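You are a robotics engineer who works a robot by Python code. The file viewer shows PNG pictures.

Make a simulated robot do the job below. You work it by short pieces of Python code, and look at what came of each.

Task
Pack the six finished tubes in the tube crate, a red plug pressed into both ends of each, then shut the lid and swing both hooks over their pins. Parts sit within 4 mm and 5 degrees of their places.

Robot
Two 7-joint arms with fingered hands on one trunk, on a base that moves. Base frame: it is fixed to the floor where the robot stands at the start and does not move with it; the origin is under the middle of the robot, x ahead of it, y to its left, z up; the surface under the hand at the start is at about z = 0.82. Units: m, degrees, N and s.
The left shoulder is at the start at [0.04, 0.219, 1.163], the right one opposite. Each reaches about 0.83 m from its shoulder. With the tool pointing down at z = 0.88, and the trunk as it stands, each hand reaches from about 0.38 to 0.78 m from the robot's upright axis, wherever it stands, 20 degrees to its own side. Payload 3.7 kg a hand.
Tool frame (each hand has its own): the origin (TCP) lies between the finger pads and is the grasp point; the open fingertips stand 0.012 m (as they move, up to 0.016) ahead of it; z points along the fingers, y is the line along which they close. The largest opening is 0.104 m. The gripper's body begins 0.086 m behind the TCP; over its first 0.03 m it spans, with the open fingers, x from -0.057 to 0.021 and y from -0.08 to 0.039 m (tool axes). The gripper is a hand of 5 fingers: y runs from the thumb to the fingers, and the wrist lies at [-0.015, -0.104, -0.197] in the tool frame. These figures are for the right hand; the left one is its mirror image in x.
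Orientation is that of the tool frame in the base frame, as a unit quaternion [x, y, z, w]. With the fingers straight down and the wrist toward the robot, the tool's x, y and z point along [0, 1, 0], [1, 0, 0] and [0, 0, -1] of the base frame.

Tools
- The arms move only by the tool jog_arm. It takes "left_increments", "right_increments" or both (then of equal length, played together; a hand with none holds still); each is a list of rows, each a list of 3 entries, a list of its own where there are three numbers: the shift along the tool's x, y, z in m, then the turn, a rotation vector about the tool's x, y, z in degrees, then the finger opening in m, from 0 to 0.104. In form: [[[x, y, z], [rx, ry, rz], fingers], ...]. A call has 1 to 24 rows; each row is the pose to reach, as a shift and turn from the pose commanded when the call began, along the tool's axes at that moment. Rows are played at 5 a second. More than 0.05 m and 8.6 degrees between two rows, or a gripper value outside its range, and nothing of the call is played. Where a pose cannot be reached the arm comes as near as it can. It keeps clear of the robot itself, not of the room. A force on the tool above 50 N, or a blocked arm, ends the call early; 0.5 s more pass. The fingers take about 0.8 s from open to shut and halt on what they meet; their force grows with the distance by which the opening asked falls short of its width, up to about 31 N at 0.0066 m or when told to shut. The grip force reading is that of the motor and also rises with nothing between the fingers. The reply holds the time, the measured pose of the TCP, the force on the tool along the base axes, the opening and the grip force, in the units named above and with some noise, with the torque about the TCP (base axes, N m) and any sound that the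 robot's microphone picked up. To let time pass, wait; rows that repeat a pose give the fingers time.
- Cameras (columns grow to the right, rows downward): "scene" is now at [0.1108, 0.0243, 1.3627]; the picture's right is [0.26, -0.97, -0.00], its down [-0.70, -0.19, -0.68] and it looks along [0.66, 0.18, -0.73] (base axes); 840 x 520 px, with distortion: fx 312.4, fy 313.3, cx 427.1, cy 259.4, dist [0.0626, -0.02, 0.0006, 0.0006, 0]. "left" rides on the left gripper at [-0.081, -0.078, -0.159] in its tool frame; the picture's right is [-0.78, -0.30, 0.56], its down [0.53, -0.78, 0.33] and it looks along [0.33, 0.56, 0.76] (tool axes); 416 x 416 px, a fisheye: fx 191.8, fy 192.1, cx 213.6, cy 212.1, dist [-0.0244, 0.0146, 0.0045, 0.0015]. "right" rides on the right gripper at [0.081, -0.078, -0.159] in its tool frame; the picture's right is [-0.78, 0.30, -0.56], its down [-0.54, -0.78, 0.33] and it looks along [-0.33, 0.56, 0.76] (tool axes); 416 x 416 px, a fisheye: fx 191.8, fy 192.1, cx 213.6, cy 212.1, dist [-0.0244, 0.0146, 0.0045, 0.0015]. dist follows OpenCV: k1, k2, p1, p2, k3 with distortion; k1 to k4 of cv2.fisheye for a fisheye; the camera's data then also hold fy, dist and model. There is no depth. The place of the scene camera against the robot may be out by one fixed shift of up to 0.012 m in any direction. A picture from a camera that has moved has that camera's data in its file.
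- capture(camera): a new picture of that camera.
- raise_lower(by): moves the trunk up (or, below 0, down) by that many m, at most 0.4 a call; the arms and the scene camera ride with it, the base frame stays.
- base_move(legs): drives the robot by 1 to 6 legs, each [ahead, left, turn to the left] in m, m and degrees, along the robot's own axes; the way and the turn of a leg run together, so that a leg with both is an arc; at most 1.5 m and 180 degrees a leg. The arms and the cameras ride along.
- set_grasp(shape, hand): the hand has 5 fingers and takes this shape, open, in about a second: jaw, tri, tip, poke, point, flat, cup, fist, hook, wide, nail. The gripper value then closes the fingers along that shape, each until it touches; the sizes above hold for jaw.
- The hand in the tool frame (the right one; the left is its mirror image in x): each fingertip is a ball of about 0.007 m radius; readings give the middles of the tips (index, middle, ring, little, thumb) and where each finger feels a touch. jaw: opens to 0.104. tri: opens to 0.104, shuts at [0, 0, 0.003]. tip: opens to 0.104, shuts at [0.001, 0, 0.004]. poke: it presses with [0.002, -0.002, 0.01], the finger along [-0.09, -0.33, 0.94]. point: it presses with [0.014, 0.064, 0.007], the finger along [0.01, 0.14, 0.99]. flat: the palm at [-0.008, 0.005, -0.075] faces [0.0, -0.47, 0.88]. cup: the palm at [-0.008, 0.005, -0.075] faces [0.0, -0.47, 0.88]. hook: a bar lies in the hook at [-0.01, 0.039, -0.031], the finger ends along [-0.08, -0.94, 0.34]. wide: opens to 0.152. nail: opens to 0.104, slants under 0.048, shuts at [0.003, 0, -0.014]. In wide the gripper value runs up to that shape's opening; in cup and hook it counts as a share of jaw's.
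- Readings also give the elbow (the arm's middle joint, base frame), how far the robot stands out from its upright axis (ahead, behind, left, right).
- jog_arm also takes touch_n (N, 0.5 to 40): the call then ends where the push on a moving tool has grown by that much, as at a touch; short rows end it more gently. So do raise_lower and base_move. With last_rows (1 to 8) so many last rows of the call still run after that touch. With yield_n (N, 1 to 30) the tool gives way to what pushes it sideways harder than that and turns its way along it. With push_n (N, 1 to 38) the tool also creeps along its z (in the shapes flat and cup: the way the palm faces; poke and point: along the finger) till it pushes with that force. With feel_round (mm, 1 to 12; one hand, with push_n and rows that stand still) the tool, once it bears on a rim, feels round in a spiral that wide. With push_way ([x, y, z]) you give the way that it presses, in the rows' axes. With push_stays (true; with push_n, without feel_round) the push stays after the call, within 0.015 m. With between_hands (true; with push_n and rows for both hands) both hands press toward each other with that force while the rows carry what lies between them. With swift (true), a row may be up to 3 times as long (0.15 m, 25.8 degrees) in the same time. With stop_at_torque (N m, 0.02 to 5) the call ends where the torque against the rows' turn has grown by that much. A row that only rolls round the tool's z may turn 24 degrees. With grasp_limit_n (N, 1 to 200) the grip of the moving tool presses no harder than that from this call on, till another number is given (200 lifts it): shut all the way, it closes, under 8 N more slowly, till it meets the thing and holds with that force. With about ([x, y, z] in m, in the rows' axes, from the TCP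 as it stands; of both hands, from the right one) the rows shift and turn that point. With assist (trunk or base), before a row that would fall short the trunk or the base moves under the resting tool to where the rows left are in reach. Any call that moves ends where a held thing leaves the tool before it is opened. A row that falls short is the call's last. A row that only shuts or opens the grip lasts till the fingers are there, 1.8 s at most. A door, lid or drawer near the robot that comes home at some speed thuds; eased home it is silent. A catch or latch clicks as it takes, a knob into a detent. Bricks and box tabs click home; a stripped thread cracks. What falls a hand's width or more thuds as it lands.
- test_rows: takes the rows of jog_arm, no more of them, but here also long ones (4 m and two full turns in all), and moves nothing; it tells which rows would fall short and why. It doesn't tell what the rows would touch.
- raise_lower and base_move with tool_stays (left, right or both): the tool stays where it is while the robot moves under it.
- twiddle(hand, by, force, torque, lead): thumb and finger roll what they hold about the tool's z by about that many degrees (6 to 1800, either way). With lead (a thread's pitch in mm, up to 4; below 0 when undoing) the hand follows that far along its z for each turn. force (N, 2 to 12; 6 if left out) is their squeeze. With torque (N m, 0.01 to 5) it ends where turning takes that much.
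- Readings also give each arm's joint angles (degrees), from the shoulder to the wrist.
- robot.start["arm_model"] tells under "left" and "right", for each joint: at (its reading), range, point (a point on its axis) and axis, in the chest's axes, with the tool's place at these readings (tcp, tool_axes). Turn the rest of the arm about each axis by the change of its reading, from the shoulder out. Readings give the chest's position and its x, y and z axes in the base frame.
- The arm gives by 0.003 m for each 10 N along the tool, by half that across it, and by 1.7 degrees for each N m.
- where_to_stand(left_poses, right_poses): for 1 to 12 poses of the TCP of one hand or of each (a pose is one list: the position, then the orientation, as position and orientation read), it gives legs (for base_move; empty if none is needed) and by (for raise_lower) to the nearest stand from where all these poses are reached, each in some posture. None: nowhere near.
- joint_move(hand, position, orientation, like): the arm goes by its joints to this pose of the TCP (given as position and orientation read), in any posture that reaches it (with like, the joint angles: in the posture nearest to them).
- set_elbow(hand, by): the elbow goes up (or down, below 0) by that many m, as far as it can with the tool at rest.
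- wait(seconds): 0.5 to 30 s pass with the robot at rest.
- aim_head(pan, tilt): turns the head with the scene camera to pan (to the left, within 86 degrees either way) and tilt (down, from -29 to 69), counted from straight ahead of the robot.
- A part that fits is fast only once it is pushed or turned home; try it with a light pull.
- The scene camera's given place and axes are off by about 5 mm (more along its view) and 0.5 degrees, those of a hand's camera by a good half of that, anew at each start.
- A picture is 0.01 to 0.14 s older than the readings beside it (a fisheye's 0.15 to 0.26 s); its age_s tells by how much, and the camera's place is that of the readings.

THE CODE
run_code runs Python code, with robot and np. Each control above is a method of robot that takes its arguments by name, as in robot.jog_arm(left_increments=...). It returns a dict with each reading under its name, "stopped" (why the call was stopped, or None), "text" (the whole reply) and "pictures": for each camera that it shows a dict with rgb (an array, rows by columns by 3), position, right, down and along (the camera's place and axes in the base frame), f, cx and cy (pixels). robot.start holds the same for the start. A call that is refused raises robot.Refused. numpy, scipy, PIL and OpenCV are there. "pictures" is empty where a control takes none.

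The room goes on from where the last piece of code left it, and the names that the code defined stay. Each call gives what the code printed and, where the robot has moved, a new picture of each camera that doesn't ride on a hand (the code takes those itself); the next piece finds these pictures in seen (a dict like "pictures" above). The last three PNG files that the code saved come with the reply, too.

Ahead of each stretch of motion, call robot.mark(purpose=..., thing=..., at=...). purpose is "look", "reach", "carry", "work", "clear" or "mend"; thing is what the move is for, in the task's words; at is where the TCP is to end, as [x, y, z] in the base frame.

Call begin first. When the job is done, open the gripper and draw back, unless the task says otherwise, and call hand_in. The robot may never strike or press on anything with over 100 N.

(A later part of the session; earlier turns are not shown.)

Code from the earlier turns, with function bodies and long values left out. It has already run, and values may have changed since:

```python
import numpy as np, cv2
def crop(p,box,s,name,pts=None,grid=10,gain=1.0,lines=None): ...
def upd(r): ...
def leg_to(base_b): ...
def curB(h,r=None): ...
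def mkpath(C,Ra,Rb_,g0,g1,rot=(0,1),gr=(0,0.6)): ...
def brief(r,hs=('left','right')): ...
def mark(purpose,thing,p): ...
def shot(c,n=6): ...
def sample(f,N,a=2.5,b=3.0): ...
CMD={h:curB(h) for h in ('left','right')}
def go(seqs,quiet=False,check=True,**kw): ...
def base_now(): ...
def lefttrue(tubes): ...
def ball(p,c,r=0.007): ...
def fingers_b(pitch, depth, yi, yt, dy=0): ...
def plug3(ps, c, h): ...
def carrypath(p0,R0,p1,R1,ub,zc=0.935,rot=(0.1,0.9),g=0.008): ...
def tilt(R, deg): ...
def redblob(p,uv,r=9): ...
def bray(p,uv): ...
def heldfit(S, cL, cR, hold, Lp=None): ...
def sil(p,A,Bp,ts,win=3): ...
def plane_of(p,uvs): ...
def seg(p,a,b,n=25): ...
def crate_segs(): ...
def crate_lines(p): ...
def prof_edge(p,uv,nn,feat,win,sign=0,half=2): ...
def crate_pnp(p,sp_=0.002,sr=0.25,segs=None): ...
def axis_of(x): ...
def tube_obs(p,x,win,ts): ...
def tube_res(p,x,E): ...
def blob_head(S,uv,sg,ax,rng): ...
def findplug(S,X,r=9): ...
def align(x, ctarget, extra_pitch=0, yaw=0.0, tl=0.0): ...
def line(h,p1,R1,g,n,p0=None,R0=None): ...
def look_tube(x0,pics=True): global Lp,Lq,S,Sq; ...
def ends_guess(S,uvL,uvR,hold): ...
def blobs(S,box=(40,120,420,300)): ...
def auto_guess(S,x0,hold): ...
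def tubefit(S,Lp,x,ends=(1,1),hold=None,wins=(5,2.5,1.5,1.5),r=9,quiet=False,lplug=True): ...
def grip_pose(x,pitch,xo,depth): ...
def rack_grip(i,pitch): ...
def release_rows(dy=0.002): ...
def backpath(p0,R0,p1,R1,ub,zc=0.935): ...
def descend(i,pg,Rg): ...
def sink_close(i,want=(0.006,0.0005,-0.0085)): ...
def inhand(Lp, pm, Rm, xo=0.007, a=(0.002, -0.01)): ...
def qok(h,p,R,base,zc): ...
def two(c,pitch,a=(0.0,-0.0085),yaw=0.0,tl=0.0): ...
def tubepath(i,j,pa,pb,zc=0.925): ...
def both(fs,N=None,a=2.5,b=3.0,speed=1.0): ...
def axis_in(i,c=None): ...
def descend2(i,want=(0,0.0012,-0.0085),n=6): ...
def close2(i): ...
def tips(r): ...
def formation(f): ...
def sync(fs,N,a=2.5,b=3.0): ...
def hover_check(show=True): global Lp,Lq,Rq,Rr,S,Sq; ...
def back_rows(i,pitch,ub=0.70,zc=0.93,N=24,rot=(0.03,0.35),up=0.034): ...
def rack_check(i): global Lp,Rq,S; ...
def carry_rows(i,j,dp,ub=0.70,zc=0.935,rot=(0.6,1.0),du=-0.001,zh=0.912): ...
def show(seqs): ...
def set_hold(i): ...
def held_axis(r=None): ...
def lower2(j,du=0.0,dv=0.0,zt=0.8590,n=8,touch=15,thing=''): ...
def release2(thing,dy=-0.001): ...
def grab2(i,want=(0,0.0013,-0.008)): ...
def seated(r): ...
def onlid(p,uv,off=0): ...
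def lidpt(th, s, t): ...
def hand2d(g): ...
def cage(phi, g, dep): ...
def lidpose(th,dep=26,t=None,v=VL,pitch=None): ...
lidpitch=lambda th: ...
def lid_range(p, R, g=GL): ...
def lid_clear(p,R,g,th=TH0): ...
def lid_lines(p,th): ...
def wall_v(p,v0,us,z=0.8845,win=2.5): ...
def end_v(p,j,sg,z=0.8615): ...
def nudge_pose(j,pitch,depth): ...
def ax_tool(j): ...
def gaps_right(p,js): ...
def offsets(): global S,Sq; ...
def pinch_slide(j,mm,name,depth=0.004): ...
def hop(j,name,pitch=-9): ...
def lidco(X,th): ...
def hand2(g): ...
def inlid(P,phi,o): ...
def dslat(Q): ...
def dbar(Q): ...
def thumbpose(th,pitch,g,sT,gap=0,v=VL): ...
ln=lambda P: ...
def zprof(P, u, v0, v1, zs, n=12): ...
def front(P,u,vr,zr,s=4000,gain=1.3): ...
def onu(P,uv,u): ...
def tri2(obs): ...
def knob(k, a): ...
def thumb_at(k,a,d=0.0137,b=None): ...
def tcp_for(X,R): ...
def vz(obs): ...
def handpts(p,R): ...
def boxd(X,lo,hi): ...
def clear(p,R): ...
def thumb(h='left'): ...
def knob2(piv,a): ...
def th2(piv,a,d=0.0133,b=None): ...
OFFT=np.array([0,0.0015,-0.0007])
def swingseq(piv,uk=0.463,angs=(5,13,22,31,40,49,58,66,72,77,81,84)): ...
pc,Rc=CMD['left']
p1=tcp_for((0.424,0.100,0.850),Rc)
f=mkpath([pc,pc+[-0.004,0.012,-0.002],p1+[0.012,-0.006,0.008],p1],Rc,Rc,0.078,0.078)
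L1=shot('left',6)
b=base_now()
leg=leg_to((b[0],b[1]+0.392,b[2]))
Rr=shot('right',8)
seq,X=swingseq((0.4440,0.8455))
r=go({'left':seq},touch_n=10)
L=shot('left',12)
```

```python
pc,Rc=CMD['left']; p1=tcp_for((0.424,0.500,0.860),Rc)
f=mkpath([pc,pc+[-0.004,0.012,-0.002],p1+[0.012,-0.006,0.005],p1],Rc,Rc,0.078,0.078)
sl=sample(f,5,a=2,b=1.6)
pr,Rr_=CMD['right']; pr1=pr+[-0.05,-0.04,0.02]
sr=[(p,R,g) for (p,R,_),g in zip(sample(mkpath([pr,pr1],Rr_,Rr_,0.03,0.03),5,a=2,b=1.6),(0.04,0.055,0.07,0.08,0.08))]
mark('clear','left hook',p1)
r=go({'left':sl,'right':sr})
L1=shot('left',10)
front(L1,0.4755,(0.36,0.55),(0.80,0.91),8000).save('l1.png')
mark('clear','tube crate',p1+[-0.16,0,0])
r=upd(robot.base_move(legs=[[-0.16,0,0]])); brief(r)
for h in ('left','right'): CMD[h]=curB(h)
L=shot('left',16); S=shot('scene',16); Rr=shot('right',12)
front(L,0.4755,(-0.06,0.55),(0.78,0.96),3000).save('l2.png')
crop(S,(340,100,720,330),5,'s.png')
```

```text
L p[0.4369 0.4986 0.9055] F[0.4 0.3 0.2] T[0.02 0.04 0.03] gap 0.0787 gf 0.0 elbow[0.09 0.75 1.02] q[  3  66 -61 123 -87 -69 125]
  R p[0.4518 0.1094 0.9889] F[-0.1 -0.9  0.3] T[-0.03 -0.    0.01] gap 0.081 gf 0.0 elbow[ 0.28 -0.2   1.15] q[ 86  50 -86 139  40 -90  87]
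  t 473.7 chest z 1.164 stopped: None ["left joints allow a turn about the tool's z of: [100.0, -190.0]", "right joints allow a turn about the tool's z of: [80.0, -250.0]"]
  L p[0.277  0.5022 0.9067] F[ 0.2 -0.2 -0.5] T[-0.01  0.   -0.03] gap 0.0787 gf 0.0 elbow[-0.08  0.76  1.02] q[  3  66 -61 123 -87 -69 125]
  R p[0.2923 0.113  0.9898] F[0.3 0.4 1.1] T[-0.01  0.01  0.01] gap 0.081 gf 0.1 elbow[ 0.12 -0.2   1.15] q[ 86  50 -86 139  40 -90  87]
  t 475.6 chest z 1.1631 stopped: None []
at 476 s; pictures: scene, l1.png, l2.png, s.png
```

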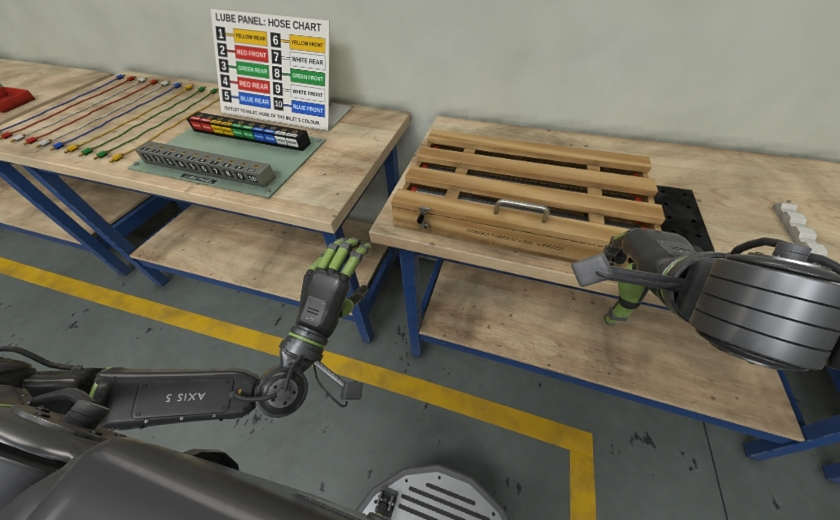

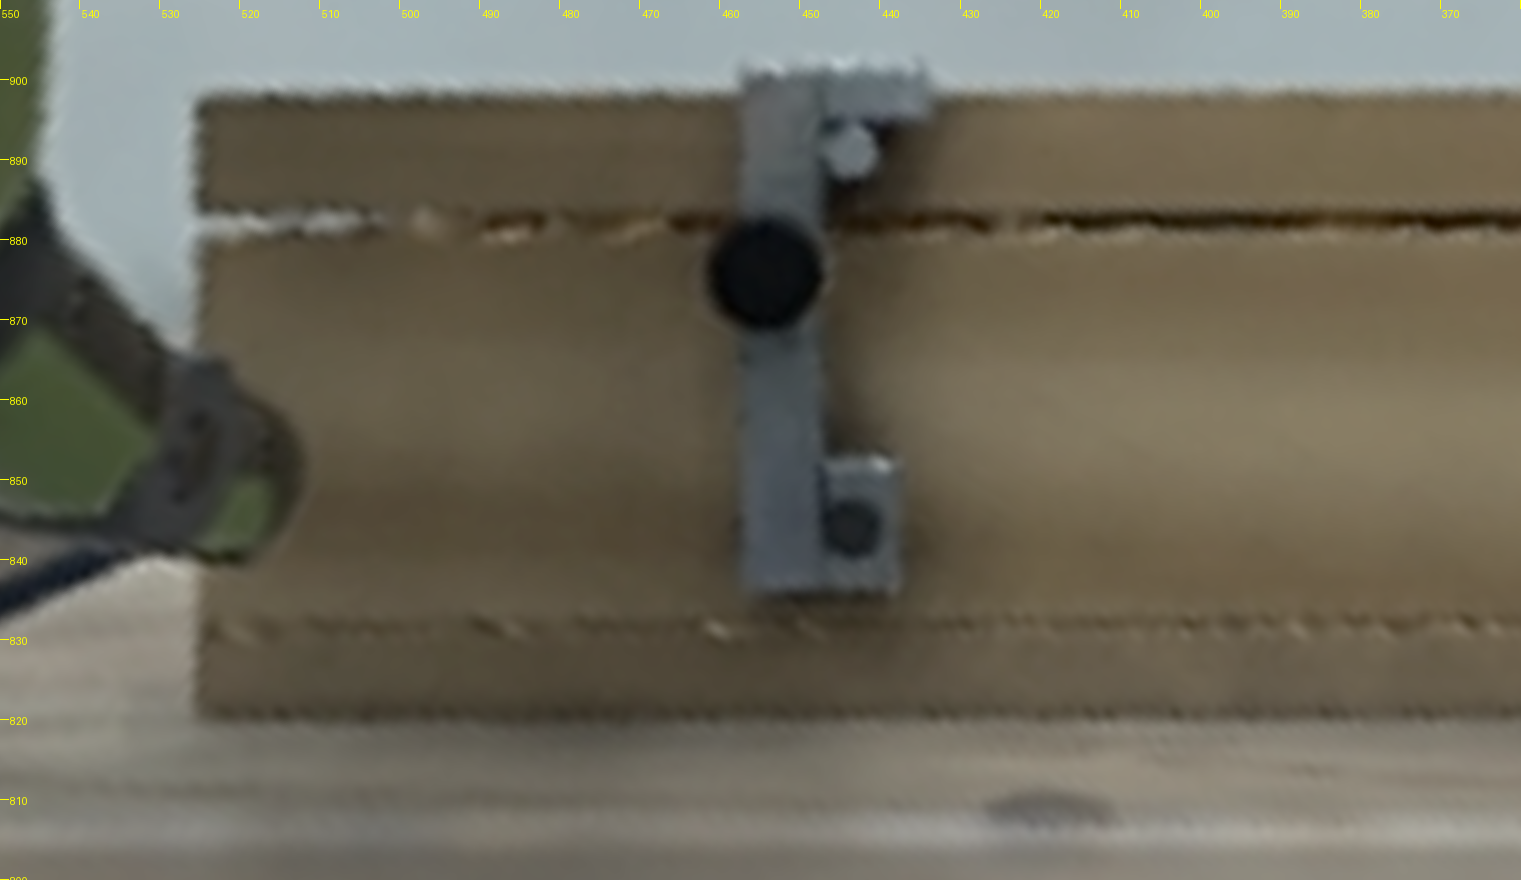

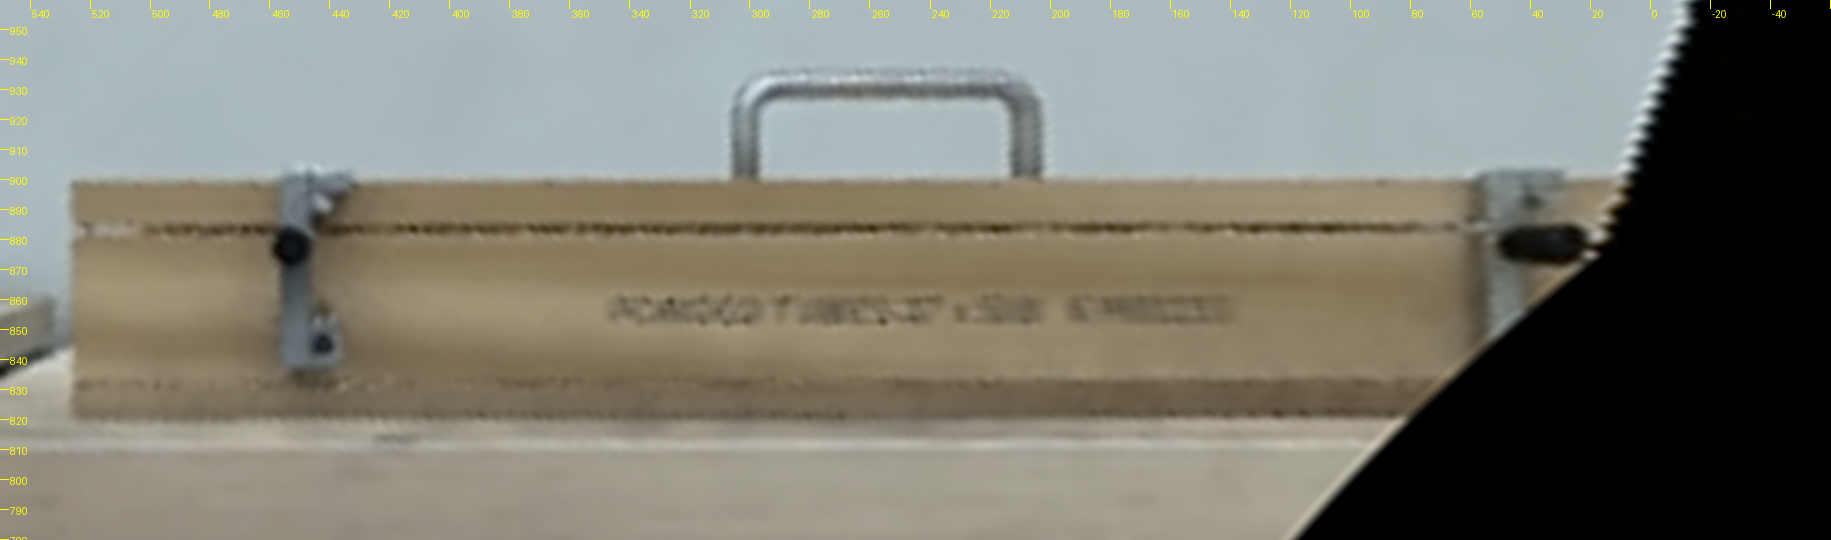

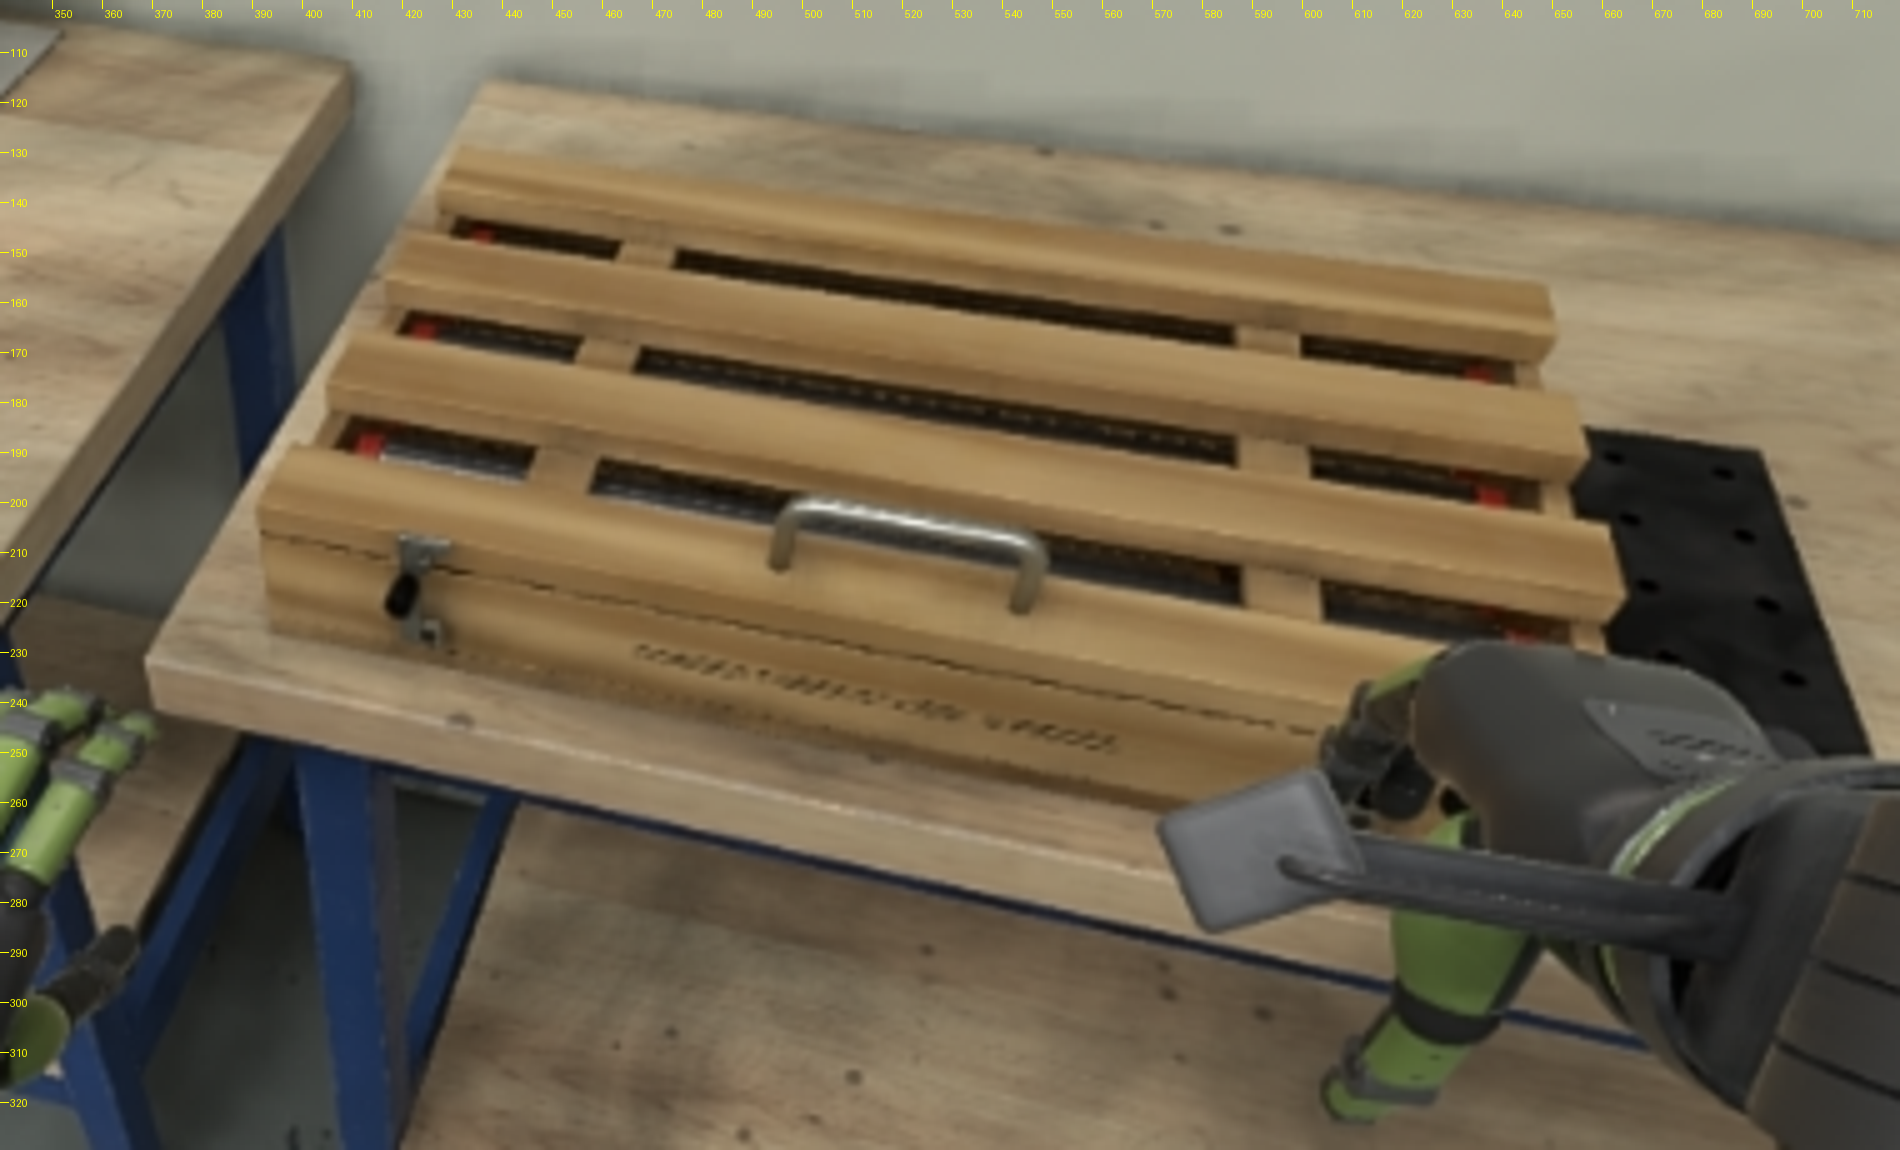

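```python
Rr=shot('right',16)
crop(Rr,(0,0,416,416),3,'r.png',grid=0,gain=1.15)
front(Rr,0.4755,(-0.06,0.55),(0.78,0.96),3000).save('r2.png')
```

```text
at 476 s; pictures: r.png, r2.png
```

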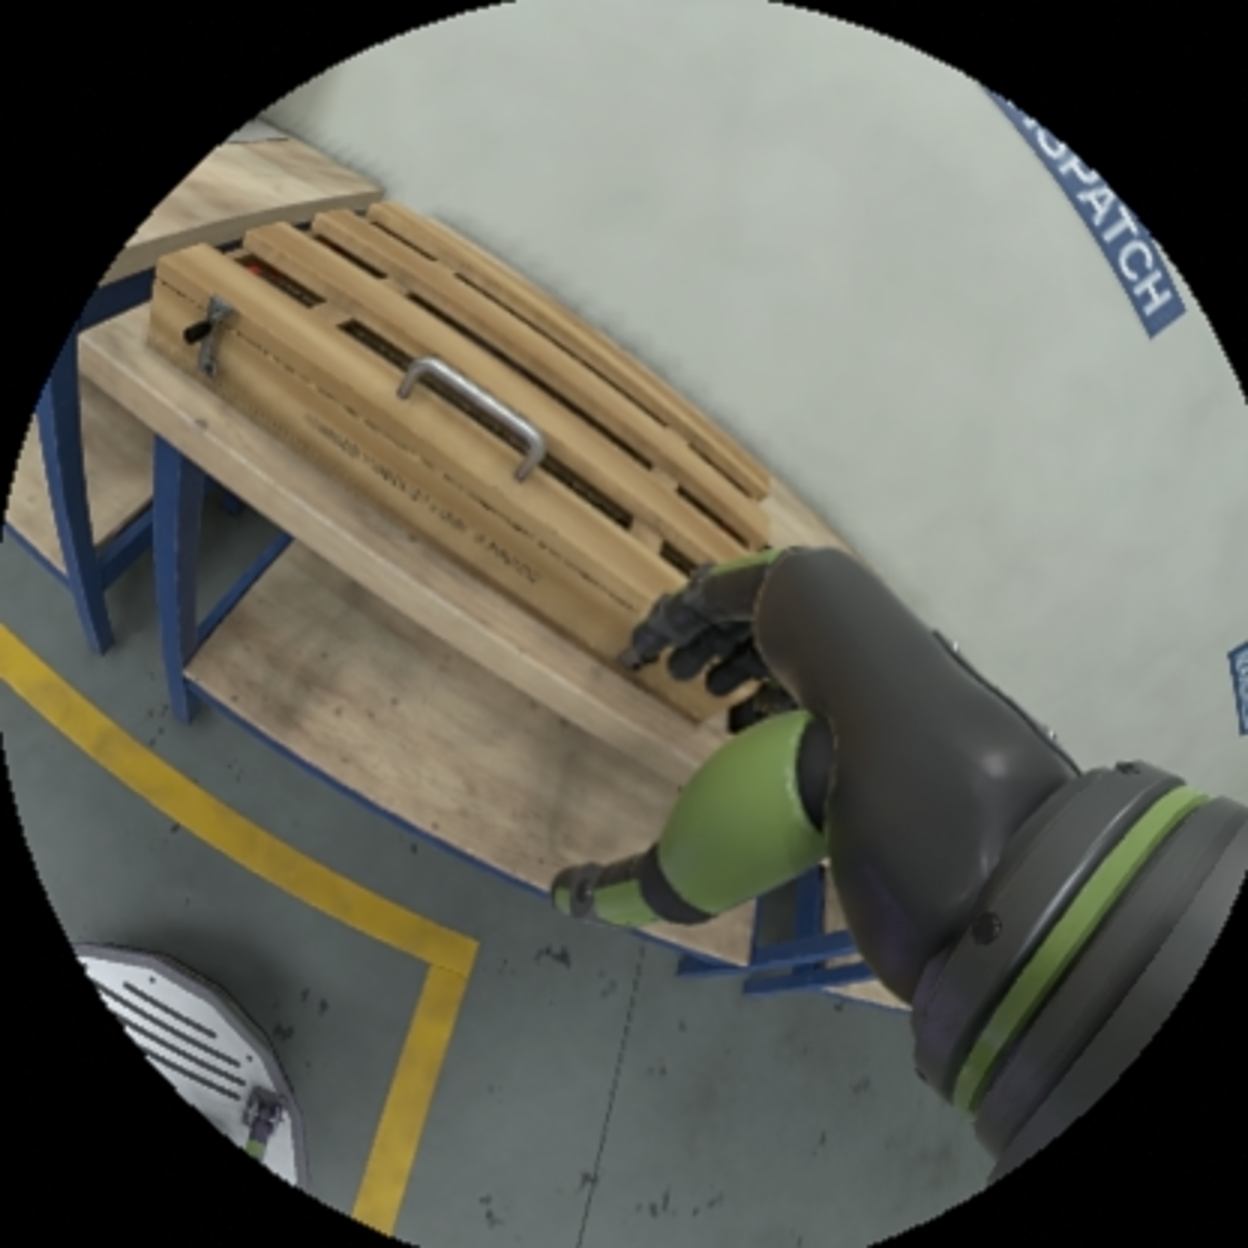

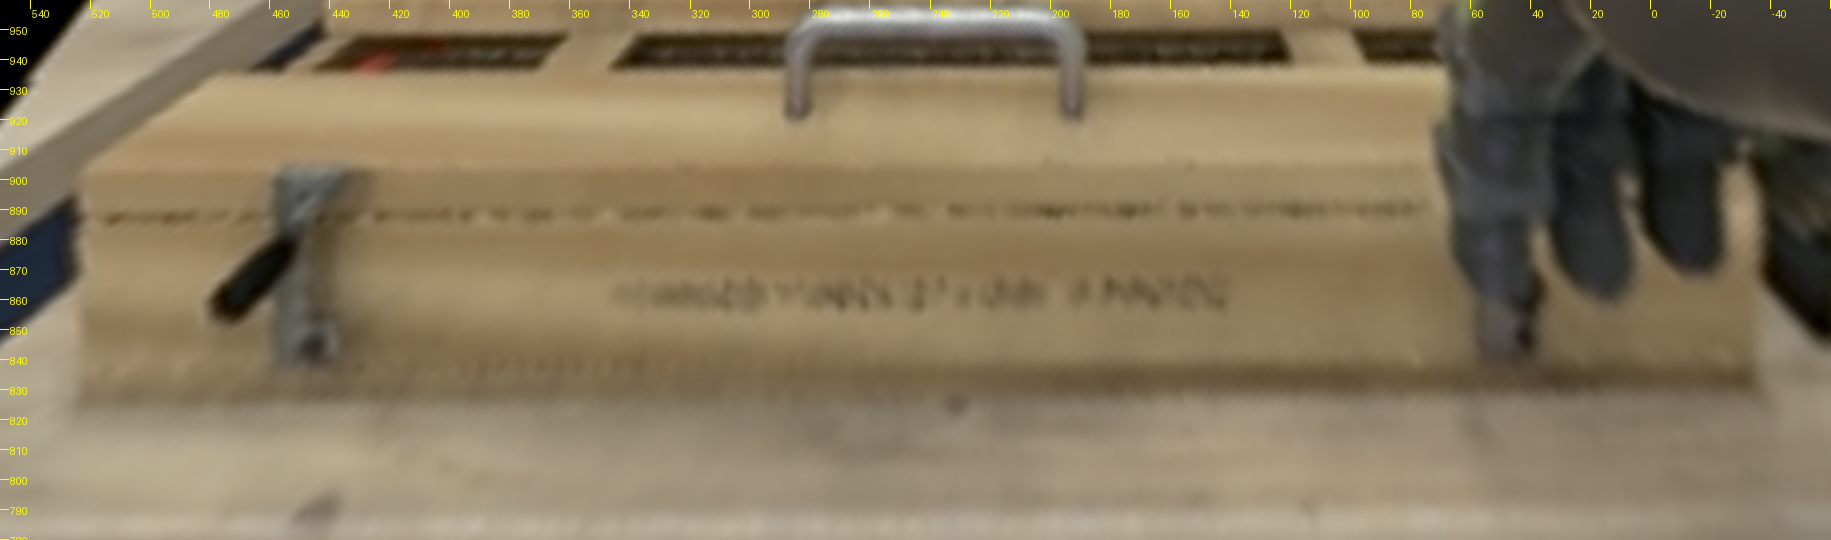

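Request:
hand_in()

```text
Handed in.
```

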